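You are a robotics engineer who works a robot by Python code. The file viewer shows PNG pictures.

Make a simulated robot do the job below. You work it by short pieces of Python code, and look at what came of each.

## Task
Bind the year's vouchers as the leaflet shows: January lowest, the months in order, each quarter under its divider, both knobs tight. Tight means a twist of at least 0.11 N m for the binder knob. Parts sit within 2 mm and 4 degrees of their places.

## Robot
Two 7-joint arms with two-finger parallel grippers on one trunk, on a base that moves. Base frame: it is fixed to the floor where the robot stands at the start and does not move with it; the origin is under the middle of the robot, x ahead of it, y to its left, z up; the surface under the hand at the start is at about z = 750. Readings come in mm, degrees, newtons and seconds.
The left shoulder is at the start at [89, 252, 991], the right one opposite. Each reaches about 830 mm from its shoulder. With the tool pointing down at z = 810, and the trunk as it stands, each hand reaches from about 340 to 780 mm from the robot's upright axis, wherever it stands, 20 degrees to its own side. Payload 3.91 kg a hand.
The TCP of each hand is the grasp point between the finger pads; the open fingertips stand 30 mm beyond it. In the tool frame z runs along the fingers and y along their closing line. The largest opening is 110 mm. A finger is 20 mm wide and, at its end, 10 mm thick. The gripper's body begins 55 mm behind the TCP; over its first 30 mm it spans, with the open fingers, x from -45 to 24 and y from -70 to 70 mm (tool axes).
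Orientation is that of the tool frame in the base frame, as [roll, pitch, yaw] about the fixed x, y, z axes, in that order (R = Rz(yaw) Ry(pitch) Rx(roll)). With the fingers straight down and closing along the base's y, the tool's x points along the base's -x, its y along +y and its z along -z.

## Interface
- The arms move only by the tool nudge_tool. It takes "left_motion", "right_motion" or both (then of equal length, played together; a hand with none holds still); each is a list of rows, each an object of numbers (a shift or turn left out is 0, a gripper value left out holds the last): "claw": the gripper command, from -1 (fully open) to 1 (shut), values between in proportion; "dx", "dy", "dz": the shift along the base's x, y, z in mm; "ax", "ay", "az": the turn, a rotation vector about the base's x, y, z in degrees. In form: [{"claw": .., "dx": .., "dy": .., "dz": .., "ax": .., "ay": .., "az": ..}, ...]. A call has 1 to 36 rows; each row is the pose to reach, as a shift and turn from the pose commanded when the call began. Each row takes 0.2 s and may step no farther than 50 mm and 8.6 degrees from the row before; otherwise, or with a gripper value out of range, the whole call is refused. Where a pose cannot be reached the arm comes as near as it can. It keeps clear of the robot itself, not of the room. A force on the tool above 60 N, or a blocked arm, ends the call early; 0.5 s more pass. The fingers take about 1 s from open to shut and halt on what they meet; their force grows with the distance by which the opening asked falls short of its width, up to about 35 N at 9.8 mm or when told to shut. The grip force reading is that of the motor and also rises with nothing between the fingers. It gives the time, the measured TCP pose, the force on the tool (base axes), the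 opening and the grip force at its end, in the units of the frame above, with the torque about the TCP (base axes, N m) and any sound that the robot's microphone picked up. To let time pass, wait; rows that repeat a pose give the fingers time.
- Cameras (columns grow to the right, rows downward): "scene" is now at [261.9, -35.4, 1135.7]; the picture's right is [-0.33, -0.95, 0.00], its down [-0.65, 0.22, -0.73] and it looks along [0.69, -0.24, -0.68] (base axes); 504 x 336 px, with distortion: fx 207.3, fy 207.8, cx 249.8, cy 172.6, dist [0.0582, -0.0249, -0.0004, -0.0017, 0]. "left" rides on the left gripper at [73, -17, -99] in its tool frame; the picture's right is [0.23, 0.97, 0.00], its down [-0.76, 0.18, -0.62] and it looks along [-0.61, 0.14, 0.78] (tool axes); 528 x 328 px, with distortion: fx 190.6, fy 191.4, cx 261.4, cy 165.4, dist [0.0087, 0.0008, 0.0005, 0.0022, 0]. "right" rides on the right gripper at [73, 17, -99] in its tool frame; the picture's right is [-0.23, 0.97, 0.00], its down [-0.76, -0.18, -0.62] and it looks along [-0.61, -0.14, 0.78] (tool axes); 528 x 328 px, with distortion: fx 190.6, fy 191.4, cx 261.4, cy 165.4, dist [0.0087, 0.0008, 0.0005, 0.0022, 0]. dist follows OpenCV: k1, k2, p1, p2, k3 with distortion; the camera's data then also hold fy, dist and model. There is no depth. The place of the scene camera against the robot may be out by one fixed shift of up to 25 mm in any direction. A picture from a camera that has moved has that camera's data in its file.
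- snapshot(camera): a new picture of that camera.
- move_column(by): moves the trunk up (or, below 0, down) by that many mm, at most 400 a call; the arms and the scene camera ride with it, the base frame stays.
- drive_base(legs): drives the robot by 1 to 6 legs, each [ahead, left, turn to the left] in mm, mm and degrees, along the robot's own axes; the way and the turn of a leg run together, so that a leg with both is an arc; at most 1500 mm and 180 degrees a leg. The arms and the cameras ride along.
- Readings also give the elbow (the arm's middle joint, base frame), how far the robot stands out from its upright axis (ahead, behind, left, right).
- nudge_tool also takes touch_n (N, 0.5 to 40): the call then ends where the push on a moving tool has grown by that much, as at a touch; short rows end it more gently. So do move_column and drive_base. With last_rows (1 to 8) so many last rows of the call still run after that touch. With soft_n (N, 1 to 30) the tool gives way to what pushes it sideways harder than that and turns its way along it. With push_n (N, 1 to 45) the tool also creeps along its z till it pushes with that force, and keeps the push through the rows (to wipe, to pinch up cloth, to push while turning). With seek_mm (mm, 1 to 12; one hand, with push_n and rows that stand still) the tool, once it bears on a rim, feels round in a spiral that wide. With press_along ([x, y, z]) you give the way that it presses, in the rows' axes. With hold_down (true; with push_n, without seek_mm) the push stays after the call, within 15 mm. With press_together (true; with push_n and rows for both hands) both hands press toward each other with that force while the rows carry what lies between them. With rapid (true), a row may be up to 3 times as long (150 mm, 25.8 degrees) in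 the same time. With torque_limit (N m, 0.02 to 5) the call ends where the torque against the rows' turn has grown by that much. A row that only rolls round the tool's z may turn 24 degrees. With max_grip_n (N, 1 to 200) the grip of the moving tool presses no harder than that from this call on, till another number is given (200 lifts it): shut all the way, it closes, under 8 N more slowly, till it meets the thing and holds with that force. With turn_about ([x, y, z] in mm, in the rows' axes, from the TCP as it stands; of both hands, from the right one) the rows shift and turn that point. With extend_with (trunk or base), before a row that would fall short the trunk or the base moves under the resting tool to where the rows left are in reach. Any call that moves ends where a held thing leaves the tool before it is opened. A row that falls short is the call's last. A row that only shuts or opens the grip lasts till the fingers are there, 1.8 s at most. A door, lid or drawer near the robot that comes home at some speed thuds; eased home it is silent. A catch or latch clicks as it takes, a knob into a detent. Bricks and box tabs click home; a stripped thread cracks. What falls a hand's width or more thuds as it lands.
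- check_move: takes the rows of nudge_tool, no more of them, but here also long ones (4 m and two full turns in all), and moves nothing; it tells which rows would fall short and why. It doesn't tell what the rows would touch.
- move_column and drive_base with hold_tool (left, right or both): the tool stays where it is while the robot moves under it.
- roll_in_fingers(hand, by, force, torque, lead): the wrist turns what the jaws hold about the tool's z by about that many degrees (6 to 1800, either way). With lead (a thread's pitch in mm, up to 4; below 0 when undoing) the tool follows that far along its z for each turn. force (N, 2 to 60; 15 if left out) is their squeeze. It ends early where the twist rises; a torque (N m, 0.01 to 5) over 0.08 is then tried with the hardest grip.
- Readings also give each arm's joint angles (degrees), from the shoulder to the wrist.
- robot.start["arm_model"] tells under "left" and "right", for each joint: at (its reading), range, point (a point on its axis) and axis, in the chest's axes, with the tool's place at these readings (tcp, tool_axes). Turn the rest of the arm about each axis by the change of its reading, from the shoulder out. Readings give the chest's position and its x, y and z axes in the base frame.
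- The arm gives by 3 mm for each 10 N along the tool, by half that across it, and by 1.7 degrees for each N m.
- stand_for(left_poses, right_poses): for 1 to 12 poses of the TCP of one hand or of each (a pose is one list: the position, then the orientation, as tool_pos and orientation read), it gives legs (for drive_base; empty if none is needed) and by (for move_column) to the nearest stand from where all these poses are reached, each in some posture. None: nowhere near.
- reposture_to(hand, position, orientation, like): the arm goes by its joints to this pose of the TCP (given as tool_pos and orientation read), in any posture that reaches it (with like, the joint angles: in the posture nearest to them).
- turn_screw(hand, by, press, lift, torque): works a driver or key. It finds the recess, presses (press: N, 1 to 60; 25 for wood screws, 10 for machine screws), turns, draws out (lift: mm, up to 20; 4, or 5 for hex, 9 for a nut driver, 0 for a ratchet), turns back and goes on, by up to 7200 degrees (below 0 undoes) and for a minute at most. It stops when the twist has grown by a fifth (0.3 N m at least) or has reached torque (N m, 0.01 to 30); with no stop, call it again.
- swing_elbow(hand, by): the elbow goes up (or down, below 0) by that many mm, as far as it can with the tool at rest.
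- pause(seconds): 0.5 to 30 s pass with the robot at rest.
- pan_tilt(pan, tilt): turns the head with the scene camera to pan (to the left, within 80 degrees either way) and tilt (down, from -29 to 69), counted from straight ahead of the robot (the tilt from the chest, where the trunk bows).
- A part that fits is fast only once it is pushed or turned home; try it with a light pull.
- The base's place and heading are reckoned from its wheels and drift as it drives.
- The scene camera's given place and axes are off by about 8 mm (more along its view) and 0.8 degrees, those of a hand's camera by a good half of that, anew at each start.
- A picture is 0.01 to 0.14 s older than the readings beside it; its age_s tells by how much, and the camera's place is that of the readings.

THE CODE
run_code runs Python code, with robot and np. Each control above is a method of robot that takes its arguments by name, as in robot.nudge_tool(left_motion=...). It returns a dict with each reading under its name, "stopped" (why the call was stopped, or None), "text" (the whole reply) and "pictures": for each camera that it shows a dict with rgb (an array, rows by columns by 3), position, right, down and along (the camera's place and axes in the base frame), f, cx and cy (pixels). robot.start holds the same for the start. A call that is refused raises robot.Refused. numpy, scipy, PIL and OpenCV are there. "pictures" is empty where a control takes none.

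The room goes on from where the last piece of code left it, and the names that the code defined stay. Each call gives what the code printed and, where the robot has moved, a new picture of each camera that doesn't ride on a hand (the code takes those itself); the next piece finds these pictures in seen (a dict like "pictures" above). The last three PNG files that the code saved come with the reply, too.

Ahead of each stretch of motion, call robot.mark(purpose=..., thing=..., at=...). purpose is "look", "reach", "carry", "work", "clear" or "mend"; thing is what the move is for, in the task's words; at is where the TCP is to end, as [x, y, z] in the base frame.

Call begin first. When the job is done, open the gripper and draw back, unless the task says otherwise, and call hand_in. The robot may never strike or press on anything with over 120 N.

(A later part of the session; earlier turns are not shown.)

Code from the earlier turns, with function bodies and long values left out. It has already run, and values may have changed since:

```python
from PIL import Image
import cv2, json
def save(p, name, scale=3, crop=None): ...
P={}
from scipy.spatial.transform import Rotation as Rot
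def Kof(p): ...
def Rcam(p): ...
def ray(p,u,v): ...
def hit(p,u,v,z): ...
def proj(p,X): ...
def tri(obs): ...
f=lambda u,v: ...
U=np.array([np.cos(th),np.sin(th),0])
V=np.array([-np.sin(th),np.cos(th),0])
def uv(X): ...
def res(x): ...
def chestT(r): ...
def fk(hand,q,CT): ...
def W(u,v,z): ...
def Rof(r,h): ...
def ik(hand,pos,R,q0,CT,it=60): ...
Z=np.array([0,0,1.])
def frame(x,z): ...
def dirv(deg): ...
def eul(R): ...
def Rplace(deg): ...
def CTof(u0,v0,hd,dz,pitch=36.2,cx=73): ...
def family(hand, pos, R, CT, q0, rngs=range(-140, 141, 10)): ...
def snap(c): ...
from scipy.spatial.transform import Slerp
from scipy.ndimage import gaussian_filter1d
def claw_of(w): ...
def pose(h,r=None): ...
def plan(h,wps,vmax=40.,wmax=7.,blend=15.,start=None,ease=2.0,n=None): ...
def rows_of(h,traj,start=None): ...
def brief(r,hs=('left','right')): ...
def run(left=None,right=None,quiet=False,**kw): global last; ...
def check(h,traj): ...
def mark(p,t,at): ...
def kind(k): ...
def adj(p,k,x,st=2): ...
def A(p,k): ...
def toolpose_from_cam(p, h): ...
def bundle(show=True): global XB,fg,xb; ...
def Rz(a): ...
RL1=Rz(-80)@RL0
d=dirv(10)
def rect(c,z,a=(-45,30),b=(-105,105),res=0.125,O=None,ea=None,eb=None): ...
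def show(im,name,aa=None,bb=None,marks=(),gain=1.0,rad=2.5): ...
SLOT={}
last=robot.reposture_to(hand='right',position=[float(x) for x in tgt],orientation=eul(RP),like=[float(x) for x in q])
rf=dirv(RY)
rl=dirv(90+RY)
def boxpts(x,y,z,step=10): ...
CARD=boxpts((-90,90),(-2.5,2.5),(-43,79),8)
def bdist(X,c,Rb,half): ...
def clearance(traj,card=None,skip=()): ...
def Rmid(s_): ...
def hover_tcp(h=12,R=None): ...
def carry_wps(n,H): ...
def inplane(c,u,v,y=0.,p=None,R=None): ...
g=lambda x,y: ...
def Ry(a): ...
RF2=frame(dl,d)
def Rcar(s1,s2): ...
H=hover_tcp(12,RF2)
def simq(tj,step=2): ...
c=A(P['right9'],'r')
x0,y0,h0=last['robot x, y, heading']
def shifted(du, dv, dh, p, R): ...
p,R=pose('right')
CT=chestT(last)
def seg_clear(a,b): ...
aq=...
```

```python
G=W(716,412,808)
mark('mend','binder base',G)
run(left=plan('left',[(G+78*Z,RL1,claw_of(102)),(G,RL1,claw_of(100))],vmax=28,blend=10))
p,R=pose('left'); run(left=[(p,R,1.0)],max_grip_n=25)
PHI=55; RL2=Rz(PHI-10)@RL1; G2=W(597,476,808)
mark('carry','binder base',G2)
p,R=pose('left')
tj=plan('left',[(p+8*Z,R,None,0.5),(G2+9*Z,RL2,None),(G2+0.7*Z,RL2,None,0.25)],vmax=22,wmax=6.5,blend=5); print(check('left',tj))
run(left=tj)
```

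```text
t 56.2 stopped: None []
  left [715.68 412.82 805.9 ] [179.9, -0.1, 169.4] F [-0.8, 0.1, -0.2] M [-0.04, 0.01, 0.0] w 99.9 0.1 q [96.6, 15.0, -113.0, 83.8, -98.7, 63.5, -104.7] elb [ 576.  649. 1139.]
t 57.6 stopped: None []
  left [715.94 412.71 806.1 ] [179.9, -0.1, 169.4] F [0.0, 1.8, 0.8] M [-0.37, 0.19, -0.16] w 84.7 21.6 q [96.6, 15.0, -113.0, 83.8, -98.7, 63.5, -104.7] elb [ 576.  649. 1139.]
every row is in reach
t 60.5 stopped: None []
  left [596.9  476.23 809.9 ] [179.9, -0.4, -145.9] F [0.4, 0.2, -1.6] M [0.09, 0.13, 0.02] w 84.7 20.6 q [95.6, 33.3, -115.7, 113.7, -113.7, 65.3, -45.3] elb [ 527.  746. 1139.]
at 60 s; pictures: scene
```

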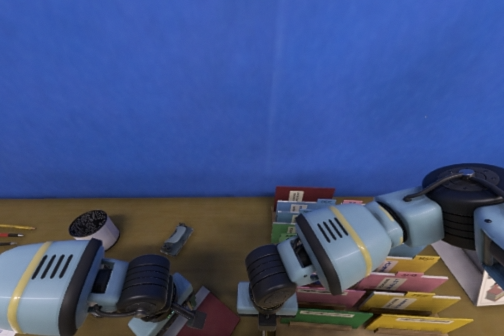

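```python
p,R=pose('left')
run(left=[(p-2.5*Z,R,None),(p-2.5*Z,R,claw_of(104))],max_grip_n=200)
d=dirv(PHI); dl=dirv(PHI+90); C0=W(597,476,843)
b=np.radians(10); Robs=frame(-d*np.cos(b)+Z*np.sin(b),-Z*np.cos(b)-d*np.sin(b))
Pobs=C0-8*d+182*Z-Robs@np.array([73,-17,-99]); print(uv(Pobs))
mark('clear','binder base',Pobs)
p,R=pose('left')
tj=plan('left',[(p+[0,0,80],R,-1),(Pobs,Robs,-1)],vmax=30,blend=10); print(check('left',tj))
run(left=tj)
last=robot.pan_tilt(pan=-8,tilt=56)
P['l16']=snap('left'); save(P['l16'],'a.png')
c=A(P['l16'],'l'); print(uv(c['position']))
im1,aa,bb=rect(c,843.2,a=(-12,12),b=(-55,55),res=0.07); i1=show(im1,None,aa,bb,[(0,40,4),(0,-40,4)],1.6)
im2,aa,bb=rect(c,754.5,a=(-22,22),b=(-110,110),res=0.14); i2=show(im2,None,aa,bb,[(0,40,4),(0,-40,4),(16,95),(16,-95)],1.6)
Image.fromarray(np.vstack([i1,i2])).save('b.png')
```

```text
t 61.2 stopped: None []
  left [597.04 475.   806.4 ] [-179.9, 0.3, -146.1] F [-0.6, -0.2, 0.1] M [-0.02, -0.03, -0.03] w 103.6 0.1 q [95.3, 33.0, -116.0, 113.6, -114.8, 65.4, -44.5] elb [ 528.  741. 1137.]
[609.86 524.01 914.83]
every row is in reach
t 62.9 stopped: None []
  left [610.38 524.3  916.5 ] [180.0, -10.5, -145.6] F [-0.6, 0.8, 0.6] M [-0.02, 0.0, 0.01] w 108.6 0.0 q [106.1, 47.7, -108.7, 118.2, -90.7, 68.3, -63.8] elb [ 479.  806. 1198.]
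[ 594.71  473.19 1015.58]
at 64 s; pictures: scene, a.png, b.png
```

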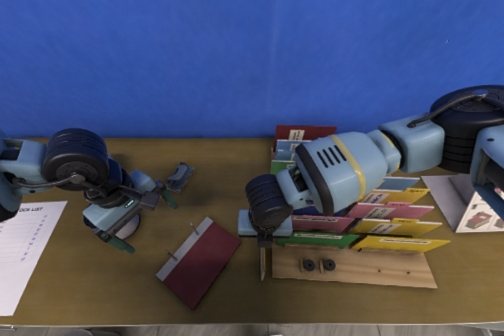

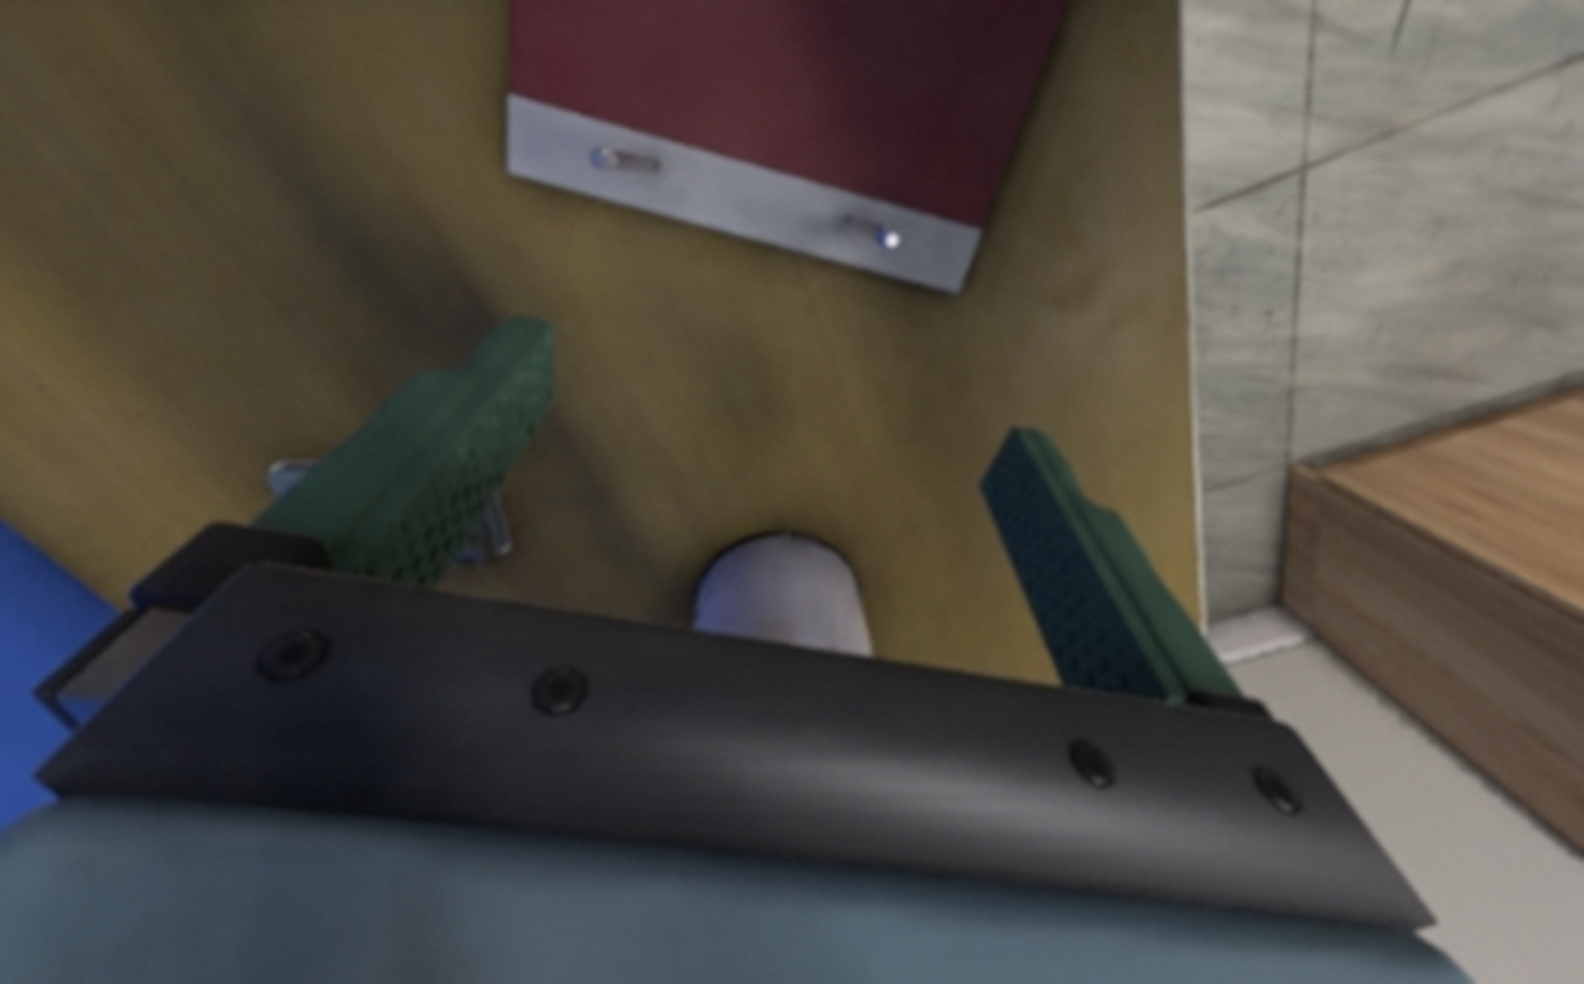

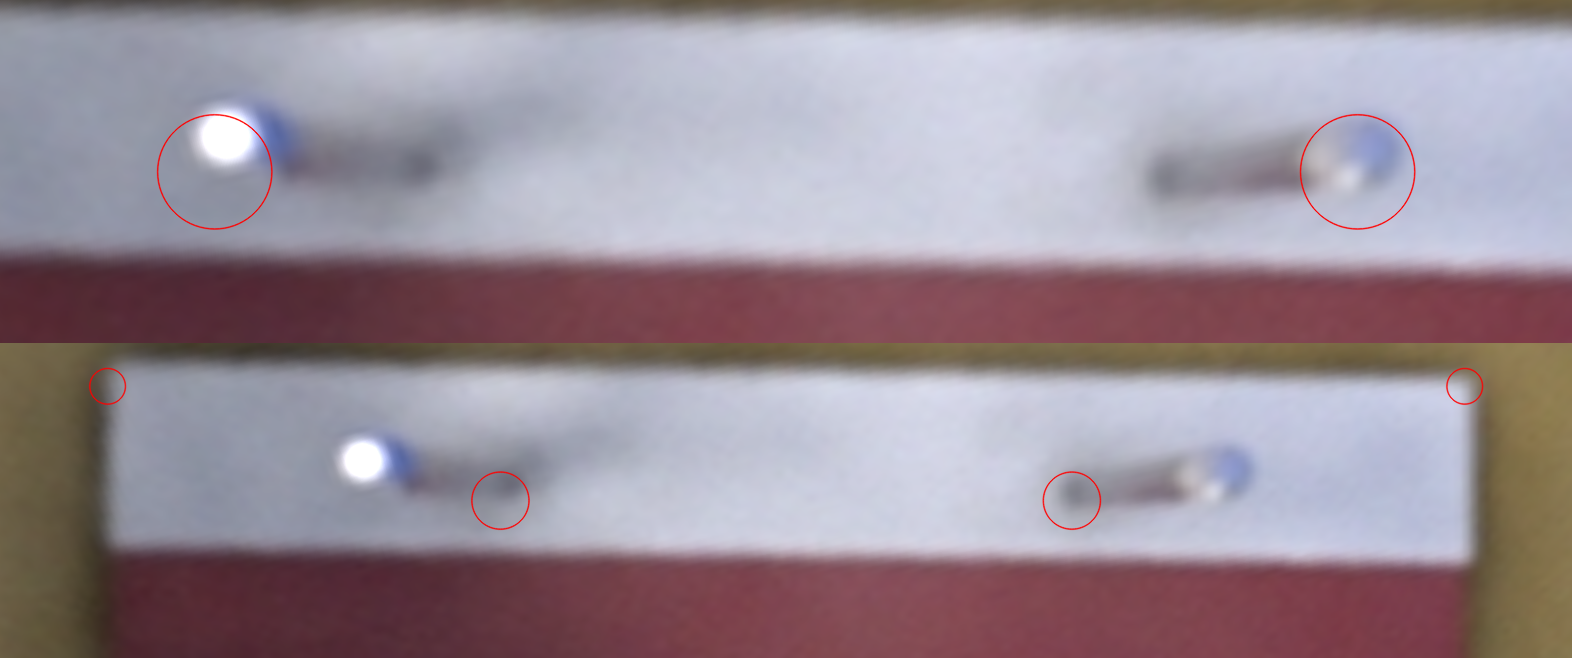

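```python
C0=C0+1.8*d-0.85*dl; PHI=54.3; d=dirv(PHI); dl=dirv(PHI+90); RF2=frame(dl,d); RF=frame(-dl,d)
LREF=snap('left')
H=hover_tcp(12,RF2); p,R=pose('right')
sl=Slerp([0,1],Rot.from_matrix([R,RF2]))
wps=[(p+30*Z,R,None),(W(565,320,905),sl(0.4).as_matrix(),None),(W(545,370,895),sl(0.8).as_matrix(),None),(H+10*Z-14*d,RF2,None),(H,RF2,None,0.5)]
tj=plan('right',wps,vmax=35,wmax=7.4,blend=12)
cl_=clearance(tj,CARD); print(len(tj),cl_); ck=check('right',tj); print(ck); simq(tj,3)
```

```text
26 [('posts', (12.2, 25)), ('Q2', (17.3, 0)), ('Q3', (26.1, 0)), ('Lfing', (32.4, 25)), ('SEP', (36.2, 0)), ('Q4', (36.6, 0))]
right hand would fall short: row 16, 17, 18, 19, 20, 21, 22, 23, 24, 25, 26 (row 16: the arm would meet the robot's body; short by 3.0 mm and 3.0 degrees; another posture of the arm reaches the last pose; with extend_with the robot looks for a place from which the rows are in reach)
0 [600. 272. 831.] [  95.   22. -112.  114.   68.  -71.  -72.] [ 654.  -11. 1132.] 0.0
3 [592. 283. 868.] [ 101.   17. -113.  121.   63.  -78.  -70.] [ 663.   18. 1160.] 0.0
6 [580. 299. 885.] [ 104.    7. -119.  126.   53.  -88.  -68.] [ 666.   77. 1178.] 0.0
9 [568. 316. 901.] [ 107.   -4. -125.  129.   44.  -97.  -69.] [ 655.  140. 1194.] 0.0
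12 [560. 333. 902.] [ 109.  -16. -134.  128.   35. -105.  -72.] [ 632.  199. 1199.] 0.0
15 [553. 350. 899.] [ 106.  -23. -143.  126.   22. -113.  -81.] [ 611.  232. 1180.] 0.0
18 [546. 368. 895.] [ 103.  -23. -147.  124.    6. -115. -101.] [ 609.  231. 1160.] 15.7
21 [549. 395. 878.] [  89.   -6. -147.  115.  -35. -104. -135.] [ 628.  139. 1080.] 0.0
24 [559. 422. 858.] [  87.   -4. -147.  106.  -44.  -92. -141.] [ 625.  129. 1070.] 0.0
25 [559. 422. 858.] [  86.   -5. -147.  106.  -44.  -92. -141.] [ 625.  130. 1069.] 0.0
at 64 s; pictures: scene
```

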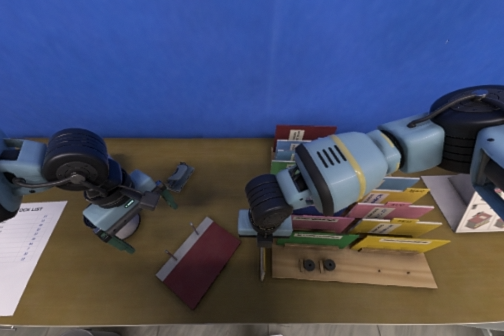

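```python
def wp_w(wr,R): return (wr+190*R[:,2],R,None)
best=None
for nm,wps in dict(
 a=[(p+30*Z,R,None),wp_w(W(560,255,1050),sl(0.35).as_matrix()),wp_w(W(505,245,985),sl(0.68).as_matrix()),(H+12*Z-16*d,RF2,None),(H,RF2,None,0.5)],
 b=[(p+30*Z,R,None),wp_w(W(560,235,1055),sl(0.35).as_matrix()),wp_w(W(510,225,980),sl(0.68).as_matrix()),(H+12*Z-22*d,RF2,None),(H,RF2,None,0.5)],
 c=[(p+30*Z,R,None),wp_w(W(530,235,1050),sl(0.35).as_matrix()),wp_w(W(485,225,970),sl(0.68).as_matrix()),(H+12*Z-22*d,RF2,None),(H,RF2,None,0.5)]).items():
    tj=plan('right',wps,vmax=35,wmax=7.4,blend=12)
    print(nm,[uv(w[0]).round() for w in wps]); print(len(tj),clearance(tj,CARD)); print(check('right',tj)[:200]); simq(tj,6)
```

```text
a [array([600., 272., 858.]), array([678., 256., 901.]), array([669., 317., 922.]), array([550., 409., 870.]), array([559., 422., 858.])]
26 [('Q3', (-3.0, 10)), ('Q4', (-2.9, 10)), ('Q2', (-2.9, 6)), ('SEP', (3.4, 13)), ('posts', (12.2, 25)), ('Lfing', (14.7, 18))]
every row is in reach
0 [600. 272. 831.] [  95.   22. -112.  114.   68.  -71.  -72.] [ 654.  -11. 1132.] 0.0
6 [651. 262. 886.] [ 107.   18. -120.  123.   51.  -81.  -81.] [ 666.   11. 1194.] 0.0
12 [674. 285. 911.] [ 112.    8. -135.  127.   21.  -91.  -88.] [ 668.   69. 1218.] 0.0
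18 [630. 348. 904.] [ 103.   -4. -147.  122.  -14. -104. -110.] [ 655.  129. 1162.] 0.0
24 [559. 422. 858.] [  87.   -4. -147.  106.  -44.  -92. -141.] [ 625.  129. 1069.] 0.0
25 [559. 422. 858.] [  86.   -4. -147.  106.  -44.  -92. -141.] [ 625.  129. 1069.] 0.0
b [array([600., 272., 858.]), array([678., 236., 906.]), array([674., 297., 917.]), array([547., 404., 870.]), array([559., 422., 858.])]
26 [('Q3', (-3.0, 7)), ('SEP', (-3.0, 13)), ('Q4', (-3.0, 10)), ('Q2', (-3.0, 6)), ('posts', (12.2, 25)), ('APR', (19.0, 15))]
every row is in reach
0 [600. 272. 831.] [  95.   22. -112.  114.   68.  -71.  -72.] [ 654.  -11. 1132.] 0.0
6 [652. 249. 890.] [ 108.   21. -120.  125.   50.  -81.  -81.] [ 665.   -3. 1197.] 0.0
12 [676. 267. 911.] [ 112.   11. -137.  129.   17.  -91.  -89.] [ 669.   48. 1217.] 0.0
18 [627. 337. 899.] [ 101.    0. -147.  122.  -20. -103. -115.] [ 657.  105. 1146.] 0.0
24 [559. 422. 858.] [  86.   -4. -147.  106.  -45.  -92. -141.] [ 625.  128. 1069.] 0.0
25 [559. 422. 858.] [  86.   -4. -147.  106.  -45.  -92. -141.] [ 625.  128. 1068.] 0.0
c [array([600., 272., 858.]), array([648., 236., 901.]), array([649., 297., 907.]), array([547., 404., 870.]), array([559., 422., 858.])]
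26 [('Q3', (-3.0, 8)), ('Q4', (-3.0, 9)), ('Q2', (-3.0, 5)), ('SEP', (6.1, 14)), ('posts', (12.2, 25)), ('Lfing', (32.4, 25))]
every row is in reach
0 [600. 272. 831.] [  95.   22. -112.  114.   68.  -71.  -72.] [ 654.  -11. 1132.] 0.0
6 [632. 249. 887.] [ 107.   19. -121.  127.   49.  -82.  -77.] [ 666.    5. 1193.] 0.0
12 [649. 267. 904.] [ 111.    7. -139.  131.   17.  -95.  -85.] [ 668.   72. 1209.] 0.0
18 [611. 337. 893.] [  98.   -0. -147.  123.  -21. -106. -116.] [ 653.  108. 1131.] 0.0
24 [559. 422. 858.] [  86.   -4. -147.  106.  -45.  -92. -141.] [ 625.  128. 1069.] 0.0
25 [559. 422. 858.] [  86.   -4. -147.  106.  -45.  -92. -141.] [ 625.  128. 1068.] 0.0
at 64 s; pictures: scene
```

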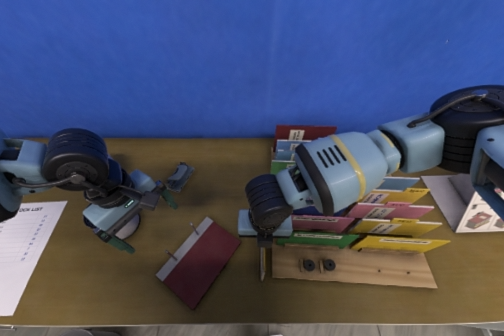

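```python
def Rpath(th,psi,az=None):
    ax=-(dl if az is None else dirv(az+90)); return Rot.from_rotvec(ax*np.radians(th)).as_matrix()@frame(dirv(psi),-Z)
print(np.degrees(Rot.from_matrix(Rpath(90,PHI+90)@RF2.T).magnitude()))
for nm,wps in dict(
 a=[(p+28*Z+6*V,R,None),(W(610,325,895),Rpath(25,35),None),(W(595,360,912),Rpath(55,88),None),(H+14*Z-22*d,Rpath(88,142),None),(H,RF2,None,0.5)],
 b=[(p+28*Z+6*V,R,None),(W(620,330,900),Rpath(30,30,65),None),(W(605,360,915),Rpath(60,85,62),None),(H+14*Z-22*d,Rpath(88,142),None),(H,RF2,None,0.5)]).items():
    tj=plan('right',wps,vmax=35,wmax=7.4,blend=12)
    print(nm,len(tj),clearance(tj,CARD)); print(check('right',tj)[:200]); simq(tj,5)
```

```text
1.6139592386643747e-14
a 28 [('posts', (12.2, 27)), ('Q2', (17.5, 0)), ('Lfing', (20.7, 13)), ('Q3', (26.0, 0)), ('Lcam', (32.6, 14)), ('SEP', (36.1, 0))]
every row is in reach
0 [600. 273. 830.] [  95.   22. -112.  114.   68.  -71.  -72.] [ 654.  -10. 1131.] 0.0
5 [606. 308. 881.] [ 101.   22. -113.  123.   55.  -67.  -82.] [ 661.   -9. 1164.] 0.0
10 [605. 337. 901.] [ 103.   20. -119.  130.   29.  -64.  -94.] [ 663.   -0. 1173.] 0.0
15 [596. 358. 911.] [ 104.   17. -129.  132.   -1.  -66. -105.] [ 665.   19. 1174.] 0.0
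20 [570. 383. 891.] [  98.    2. -141.  125.  -24.  -87. -120.] [ 655.   95. 1131.] 0.0
25 [553. 414. 864.] [  87.   -4. -147.  109.  -44.  -93. -141.] [ 629.  126. 1074.] 0.0
27 [559. 422. 858.] [  87.   -5. -147.  106.  -44.  -92. -140.] [ 625.  131. 1070.] 0.0
b 29 [('posts', (12.2, 28)), ('Q2', (17.5, 0)), ('Lfing', (19.3, 13)), ('Q3', (26.0, 0)), ('Lcam', (28.2, 16)), ('Lbody', (29.5, 16))]
every row is in reach
0 [600. 273. 830.] [  95.   22. -112.  114.   68.  -71.  -72.] [ 654.  -10. 1131.] 0.0
5 [613. 312. 884.] [ 100.   25. -111.  124.   53.  -63.  -82.] [ 656.  -27. 1158.] 0.0
10 [615. 340. 905.] [  99.   27. -115.  129.   25.  -56.  -93.] [ 653.  -36. 1153.] 0.0
15 [606. 357. 914.] [  97.   26. -123.  130.   -7.  -54. -105.] [ 650.  -37. 1141.] 0.0
20 [579. 380. 896.] [  91.   15. -132.  126.  -30.  -74. -123.] [ 649.   24. 1100.] 0.0
25 [549. 404. 872.] [  86.    2. -143.  113.  -46.  -90. -144.] [ 631.   94. 1065.] 0.0
28 [559. 422. 858.] [  84.   -1. -143.  106.  -48.  -89. -144.] [ 624.  110. 1057.] 0.0
at 64 s; pictures: scene
```

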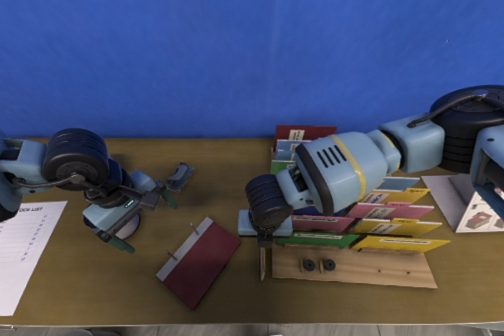

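```python
mark('carry','January vouchers',H)
run(right=plan('right',[(p+28*Z+6*V,R,None)],vmax=20))
P['r17']=snap('right')
im=np.hstack([P['r15']['rgb'][:215,170:330],P['r17']['rgb'][:215,170:330]]); Image.fromarray(cv2.resize(im,None,fx=4,fy=4,interpolation=cv2.INTER_CUBIC)).save('a.png')
```

```text
t 65.5 stopped: None []
  right [601.99 278.57 856.4 ] [179.9, 0.4, -22.8] F [-0.4, 0.4, -0.8] M [0.0, 0.04, 0.02] w 4.3 34.5 q [97.4, 22.0, -110.1, 115.7, 70.8, -73.1, -72.0] elb [ 656.   -7. 1146.]
at 66 s; pictures: scene, a.png
```

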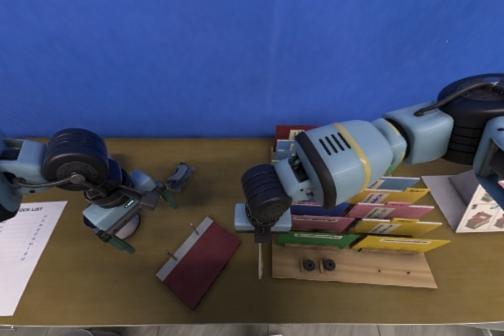

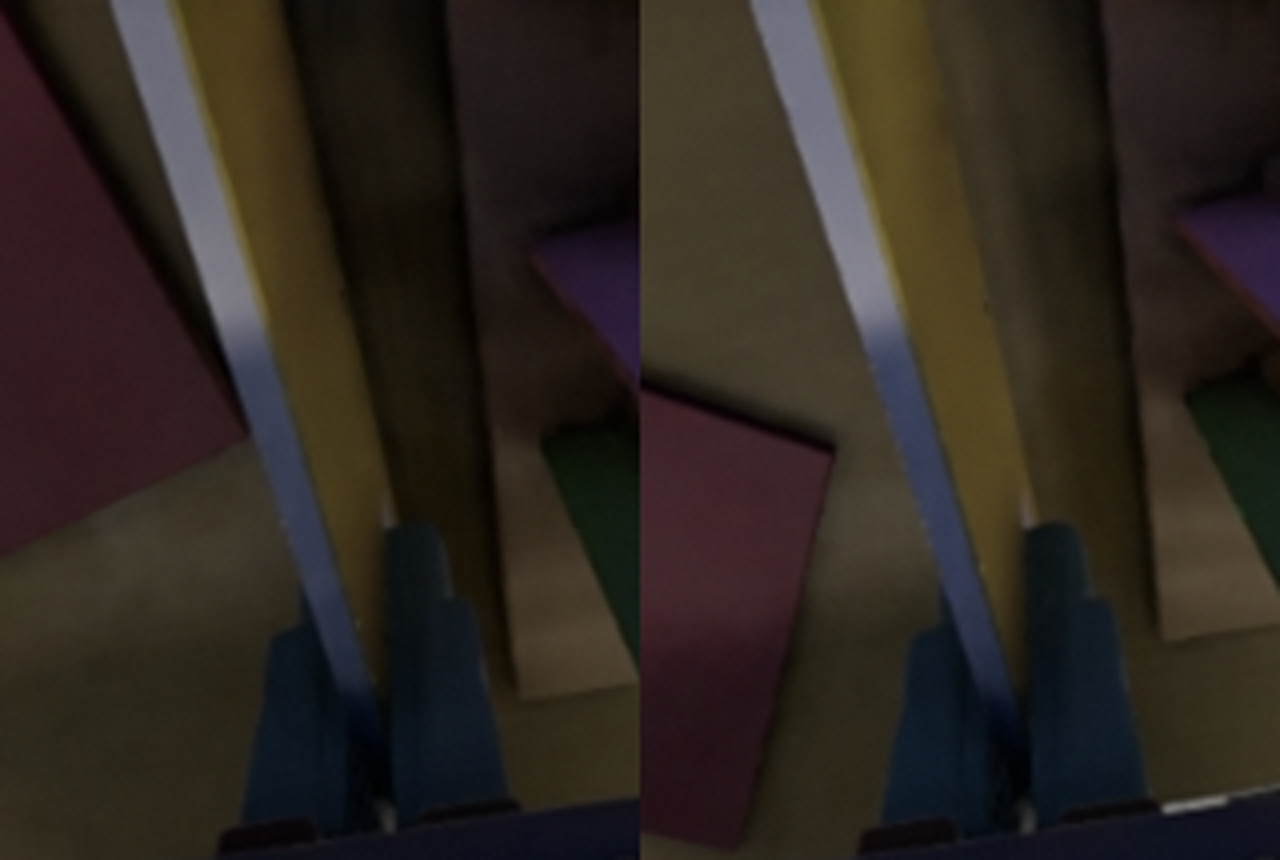

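```python
wps=[(W(620,330,900),Rpath(30,30,65),None),(W(605,360,915),Rpath(60,85,62),None),(H+16*Z-22*d,Rpath(88,142),None),(H+2*Z,RF2,None,0.5)]
tj=plan('right',wps,vmax=35,wmax=7.4,blend=12); ck=check('right',tj); print(len(tj),clearance(tj,CARD),ck)
if ck.startswith('every'):
    run(right=tj); brief(last,['left'])
    P['l18']=snap('left');P['r18']=snap('right'); save(P['l18'],'a.png'); save(P['r18'],'c.png',2)
    c=A(P['l18'],'l'); p,R=pose('right')
    im,aa,bb=rect(c,p[2]+2.5,a=(-30,25),b=(-105,105),res=0.135); show(im,'b.png',aa,bb,[(0,40,2.5),(0,-40,2.5),(12,90),(12,-90)],1.3)
```

```text
28 [('posts', (14.1, 27)), ('Lfing', (19.4, 13)), ('Q2', (23.9, 0)), ('Lcam', (27.8, 15)), ('Lbody', (29.1, 15)), ('Q3', (39.4, 0))] every row is in reach
t 71.4 stopped: None []
  right [560.23 423.04 860.7 ] [89.9, 0.1, 123.6] F [0.3, -0.1, 0.0] M [-0.02, 0.01, -0.02] w 4.3 34.7 q [78.1, 6.3, -134.9, 106.4, -53.9, -80.8, -150.5] elb [ 613.   70. 1031.]
t 71.4 stopped: None []
  left [610.35 524.08 916.2 ] [180.0, -10.3, -145.6] F [0.4, -0.5, -0.1] M [0.0, 0.0, -0.02] w 108.6 0.1 q [106.2, 47.7, -108.7, 118.3, -90.9, 68.3, -63.6] elb [ 478.  803. 1196.]
at 71 s; pictures: scene, a.png, c.png, b.png
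```

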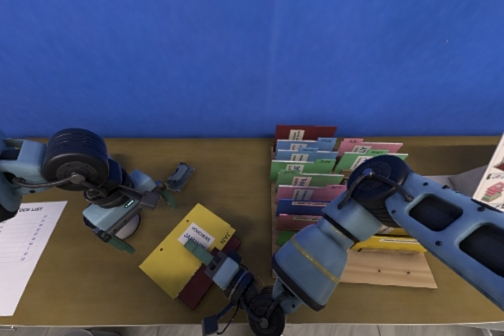

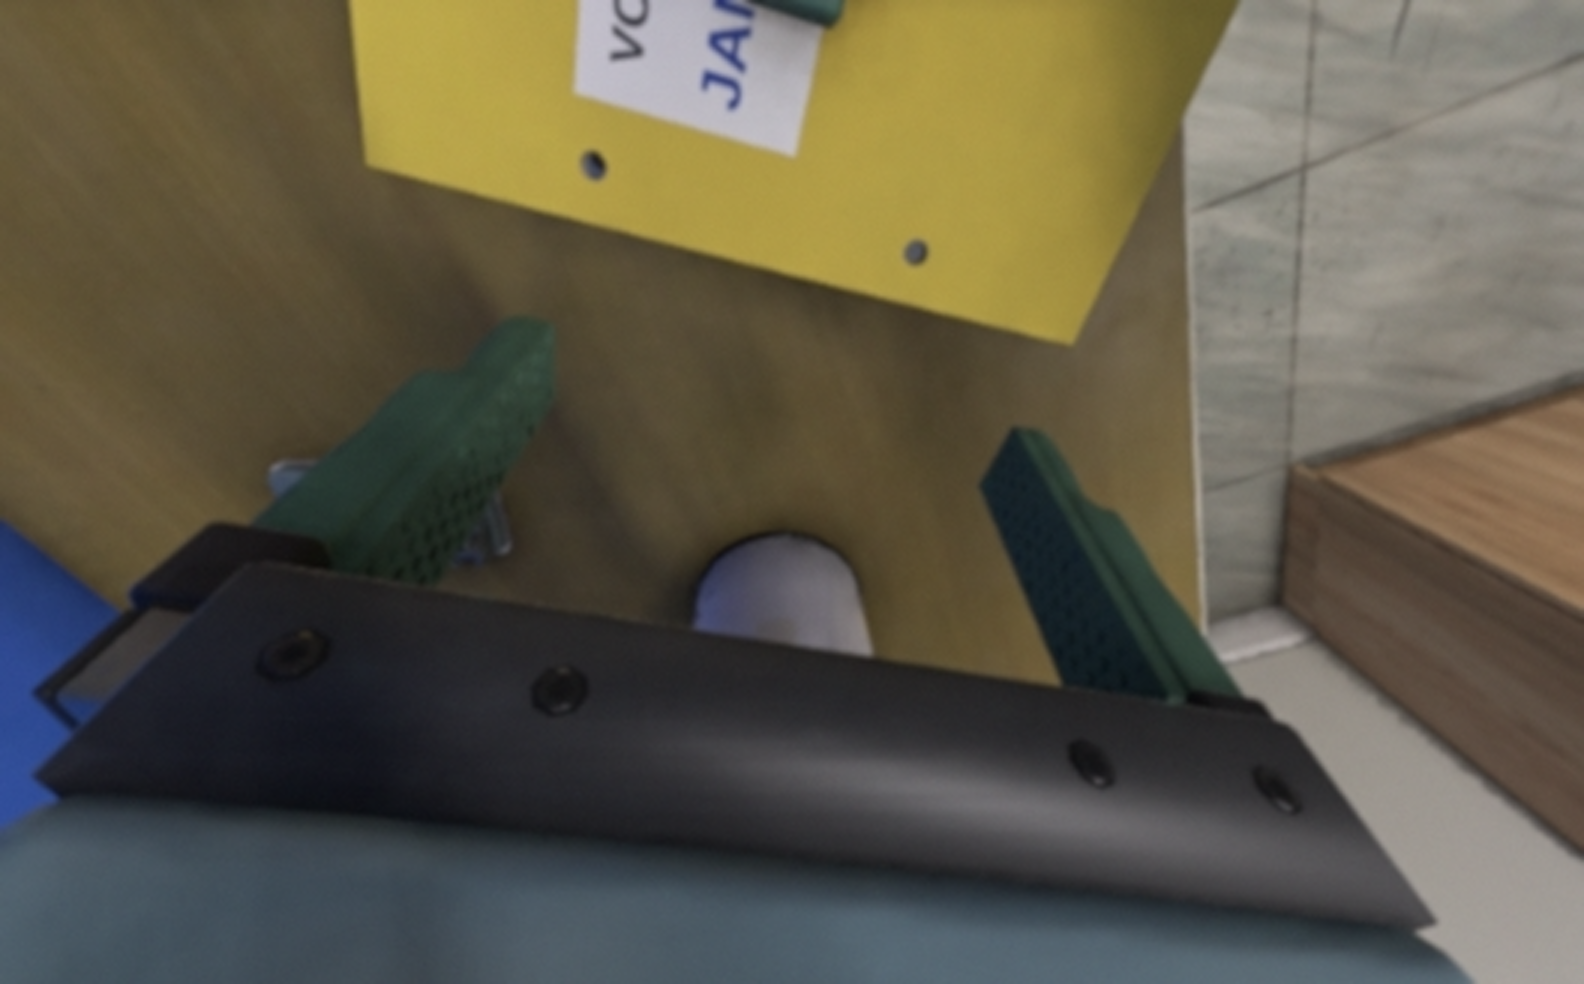

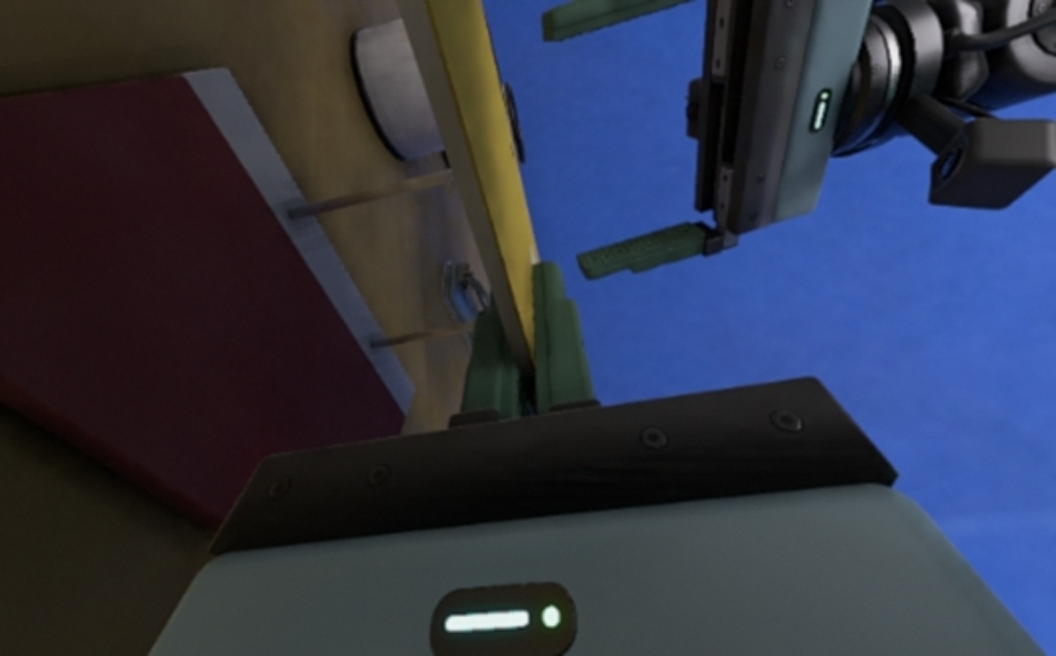

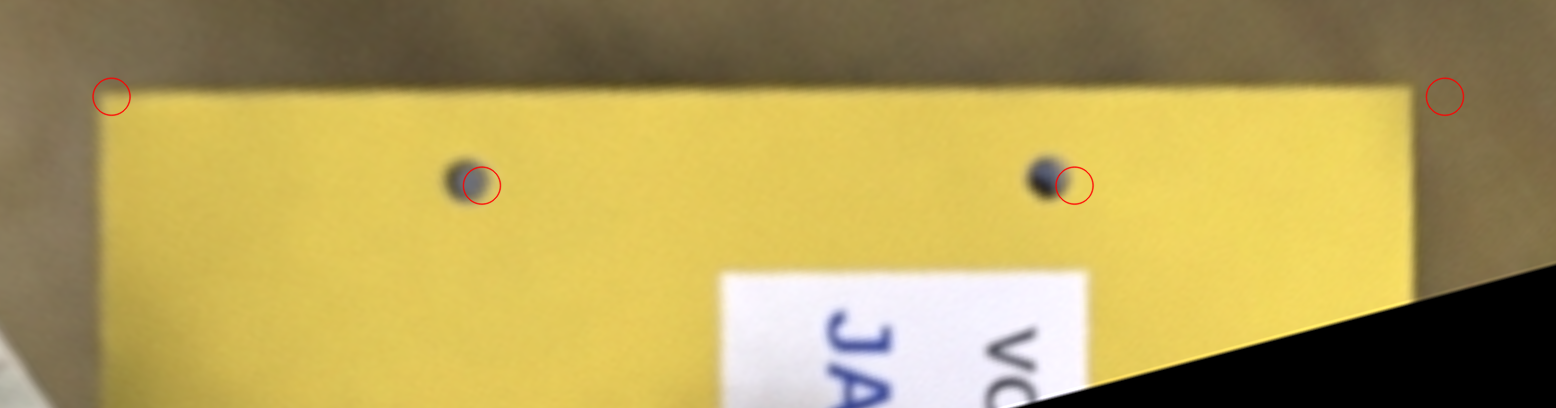

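```python
from scipy.ndimage import map_coordinates, gaussian_filter
c0=A(LREF,'l')
def hp(im):
    g=np.log(im.astype(np.float32).mean(2)+10); return gaussian_filter(g,0.8)-gaussian_filter(g,4)
BG=[(225,172,297,208),(392,5,470,205),(86,148,102,170),(0,165,40,205)]
def bgshift(pic):
    a,b_=hp(LREF['rgb']),hp(pic['rgb']); out=[]
    for x0_,y0_,x1_,y1_ in [(228,172,295,208),(400,120,470,215)]:
        w=np.eye(2,3,dtype=np.float32)
        try: cc,w=cv2.findTransformECC(a[y0_:y1_,x0_:x1_],b_[y0_:y1_,x0_:x1_],w,cv2.MOTION_TRANSLATION,(3,60,1e-5),None,1)
        except cv2.error: cc=0
        out.append((w[0,2],w[1,2],cc))
    return np.array(out)
print(bgshift(P['l18']))
def measure(pic,ztop,half=90.,eh=12.,name=None,quiet=False):
    """card pose from holes and edges, in the reference view: a (along d), b (left), yaw, top height"""
    c=dict(c0); c['rgb']=pic['rgb']; sh=bgshift(pic)[0]
    if sh[2]>0.8: c['cx']=c0['cx']+sh[0]; c['cy']=c0['cy']+sh[1]
    res=0.2; im,aa,bb=rect(c,ztop,a=(-30,30),b=(-108,108),res=res)
    ai=lambda a:int(round((aa[0]-a)/res)); bi=lambda b_:int(round((bb[0]-b_)/res))
    sm=gaussian_filter(im,(1.5,1.5,0))
    def edge(prof,coord):
        g=np.linalg.norm(gaussian_filter1d(prof,2,axis=0,order=1),axis=1); k=int(np.argmax(g[6:-6]))+6
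        lo_,hi_=max(k-8,0),min(k+9,len(g)); w=np.maximum(g[lo_:hi_]-0.45*g[k],0); return (w*coord[lo_:hi_]).sum()/w.sum()
    bs=np.arange(-76,77,8.); sl_=slice(ai(eh+10),ai(eh-7))
    ea=np.array([edge(sm[sl_,bi(x+3):bi(x-3)].mean(1),aa[sl_]) for x in bs])
    ok=np.ones(len(bs),bool)
    for _ in range(3): k=np.polyfit(bs[ok],ea[ok],1); ok=np.abs(np.polyval(k,bs)-ea)<max(0.25,2.5*np.median(np.abs(np.polyval(k,bs)-ea)))
    side=[]
    for sg in (1,-1):
        s2=slice(bi(sg*half+11),bi(sg*half-11)); a0=np.polyval(k,sg*half)
        side.append(np.median([edge(sm[ai(a0-t+1.5):ai(a0-t-1.5),s2].mean(0),bb[s2]) for t in (6,9,12,15,18)]))
    sc=(side[0]-side[1])/(2*half); bc=(side[0]+side[1])/2; holes=[]
    for sg in (1,-1):
        hb=bc+sg*40*sc; ha=np.polyval(k,hb)-eh*sc
        for it in range(3):
            rr=np.hypot(aa[:,None]-ha,bb[None,:]-hb); ring=(rr>5)&(rr<7); col=np.median(sm[ring],0)
            ch=lambda x:np.log(x+8)-np.log(x+8).mean(-1,keepdims=True)
            dist=np.linalg.norm(sm-col,axis=2)/np.linalg.norm(col)
            m=rr<4.8; lev=np.percentile(dist[rr<2.6],25); w=np.clip((dist-0.25*lev)/(0.6*lev),0,1)*m
            ha=(w.sum(1)@aa)/w.sum(); hb=(w.sum(0)@bb)/w.sum()
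        holes.append((ha,hb,2*np.sqrt(w.sum()/np.pi)*res))
    holes=np.array(holes); cam=np.array([(c['position']-C0)@d,(c['position']-C0)@dl]); hc=c['position'][2]-ztop
    un=lambda x,s_:cam+(x-cam)/s_
    E=un(np.array([np.polyval(k,bc),bc]),sc)-[eh,0]; Hh=un(holes[:,:2].mean(0),sc)
    out=dict(E=E,H=Hh,yawE=-np.degrees(np.arctan(k[0])),yawH=-np.degrees(np.arctan2(holes[0,0]-holes[1,0],holes[0,1]-holes[1,1])),z=c['position'][2]-hc/sc,sp=(holes[0,1]-holes[1,1])/sc,D=holes[:,2]/sc,sh=sh,nok=int(ok.sum()))
    if not quiet: print('  meas',{k_:np.round(v,2) for k_,v in out.items()})
    if name: show(im,name,aa,bb,[(h[0],h[1],3.2) for h in holes]+[(0,40,1),(0,-40,1)],1.3)
    return out
p,R=pose('right'); m=measure(P['l18'],p[2]+0.5,name='a.png')
im1,aa,bb=rect(c0,842.2,a=(-8,8),b=(22,50),res=0.04); i1=show(im1,None,aa,bb,[(0,40,2.5)],1.2)
im2,aa,bb=rect(c0,842.2,a=(-8,8),b=(-50,-22),res=0.04); i2=show(im2,None,aa,bb,[(0,-40,2.5)],1.2)
Image.fromarray(np.hstack([i1,i2])).save('b.png')
```

```text
[[ 0.05 -0.02  1.  ]
 [ 0.   -0.05  1.  ]]
  meas {'E': array([1.47, 3.06]), 'H': array([1.1 , 3.11]), 'yawE': np.float64(0.27), 'yawH': np.float64(0.23), 'z': np.float64(860.67), 'sp': np.float64(79.75), 'D': array([6.09, 5.89]), 'sh': array([ 0.05, -0.02,  1.  ]), 'nok': np.int64(20)}
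at 71 s; pictures: a.png, b.png
```

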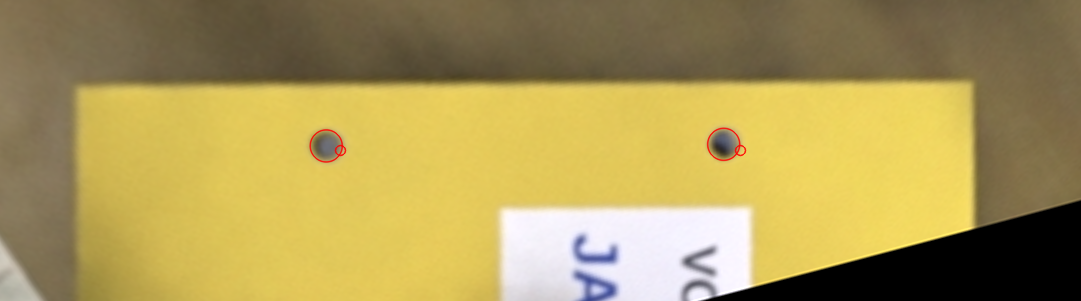

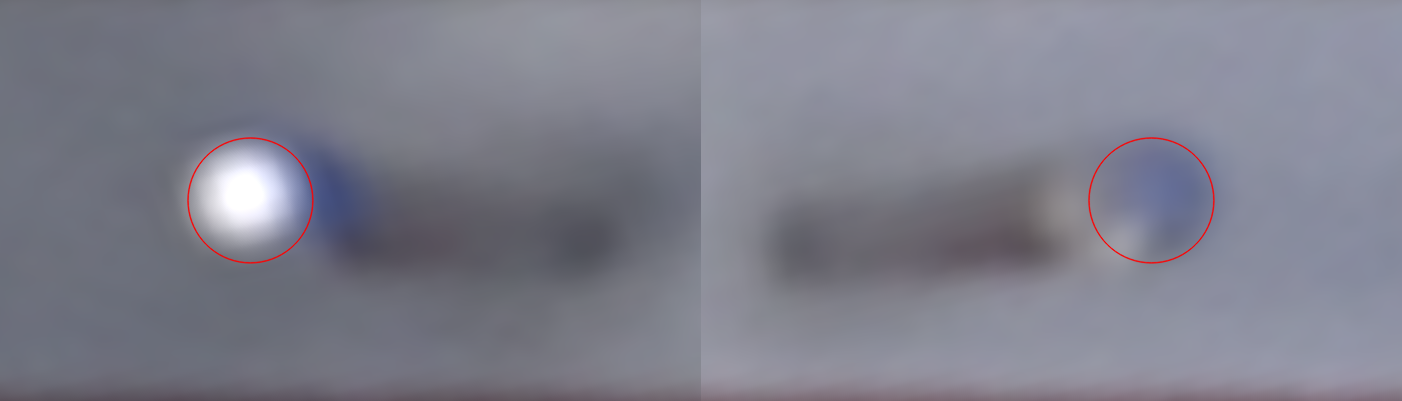

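```python
TIP=np.array([0.1,0.1]); ZT=842.2
def est(m,wH=0.6):
    ab=wH*m['H']+(1-wH)*(m['E']-[0.3,0]); return ab,0.7*m['yawE']+0.3*m['yawH']
def aligned(m,dz,wH=0.6):
    ab,yaw=est(m,wH); p,R=pose('right'); h=C0+ab[0]*d+ab[1]*dl; t=C0+TIP[0]*d+TIP[1]*dl
    arm=h-p; arm[2]=0; pn=t-Rz(-yaw)@arm; pn[2]=p[2]+dz; return pn,Rz(-yaw)@R
p,R=pose('right'); pn,Rn=aligned(m,ZT+2+5-m['z'])
mark('carry','January vouchers',np.r_[pn[:2],825])
run(right=[(p+(pn-p)*[0.8,0.8,0.4],Rn,None),(p+(pn-p)*[1,1,0.85],Rn,None),(pn,Rn,None)])
p,R=pose('right'); m=measure(snap('left'),p[2]+0.5,name='a.png')
```

```text
t 72.4 stopped: None []
  right [561.66 420.69 848.9 ] [90.0, 0.0, 123.6] F [0.9, -0.1, -1.0] M [-0.02, 0.0, 0.0] w 4.3 35.1 q [77.0, 6.4, -135.6, 104.3, -55.0, -80.4, -149.0] elb [ 610.   69. 1023.]
  meas {'E': array([0.43, 0.32]), 'H': array([0.11, 0.38]), 'yawE': np.float64(0.3), 'yawH': np.float64(0.23), 'z': np.float64(848.64), 'sp': np.float64(79.75), 'D': array([6.36, 5.86]), 'sh': array([ 0.01, -0.11,  1.  ]), 'nok': np.int64(20)}
at 72 s; pictures: scene, a.png
```

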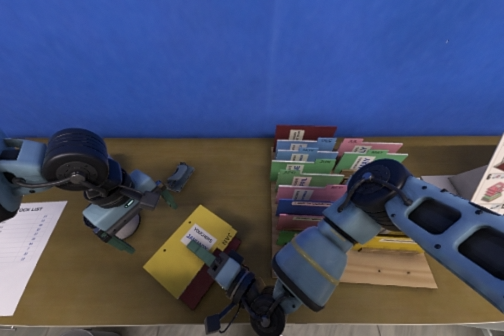

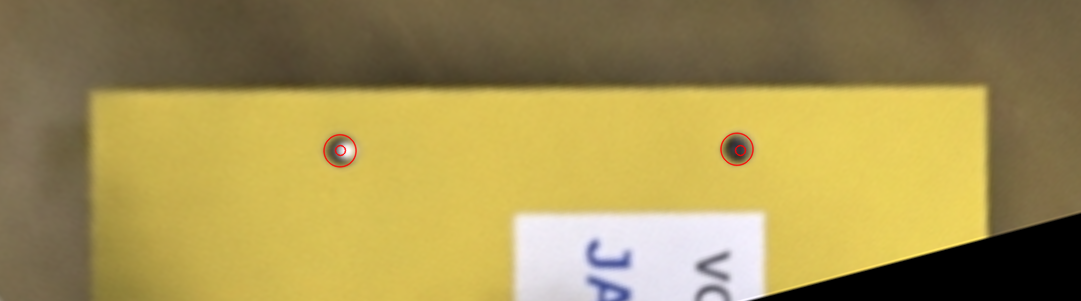

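```python
p,R=pose('right'); pn,Rn=aligned(m,0)
run(right=[(pn-k*Z,Rn,None) for k in (1.5,3.5,6,9,13,18,23)],touch_n=5)
p,R=pose('right'); pic=snap('left'); m=measure(pic,p[2]+0.5,name='a.png'); save(snap('right'),'b.png',2.5); save(snap('scene'),'c.png',6,(120,180,380,336))
```

```text
t 74.3 stopped: None []
  right [560.98 420.22 825.7 ] [90.1, -0.1, 123.1] F [-0.9, 0.6, -1.5] M [-0.01, 0.02, 0.0] w 4.3 34.9 q [71.1, 8.5, -132.0, 99.3, -59.7, -76.2, -149.1] elb [ 593.   53. 1000.]
  meas {'E': array([ 0.42, -0.09]), 'H': array([ 0.36, -0.61]), 'yawE': np.float64(-0.24), 'yawH': np.float64(-0.31), 'z': np.float64(825.46), 'sp': np.float64(81.62), 'D': array([7.79, 8.06]), 'sh': array([ 0.21, -0.28,  0.99]), 'nok': np.int64(20)}
at 74 s; pictures: scene, a.png, b.png, c.png
```

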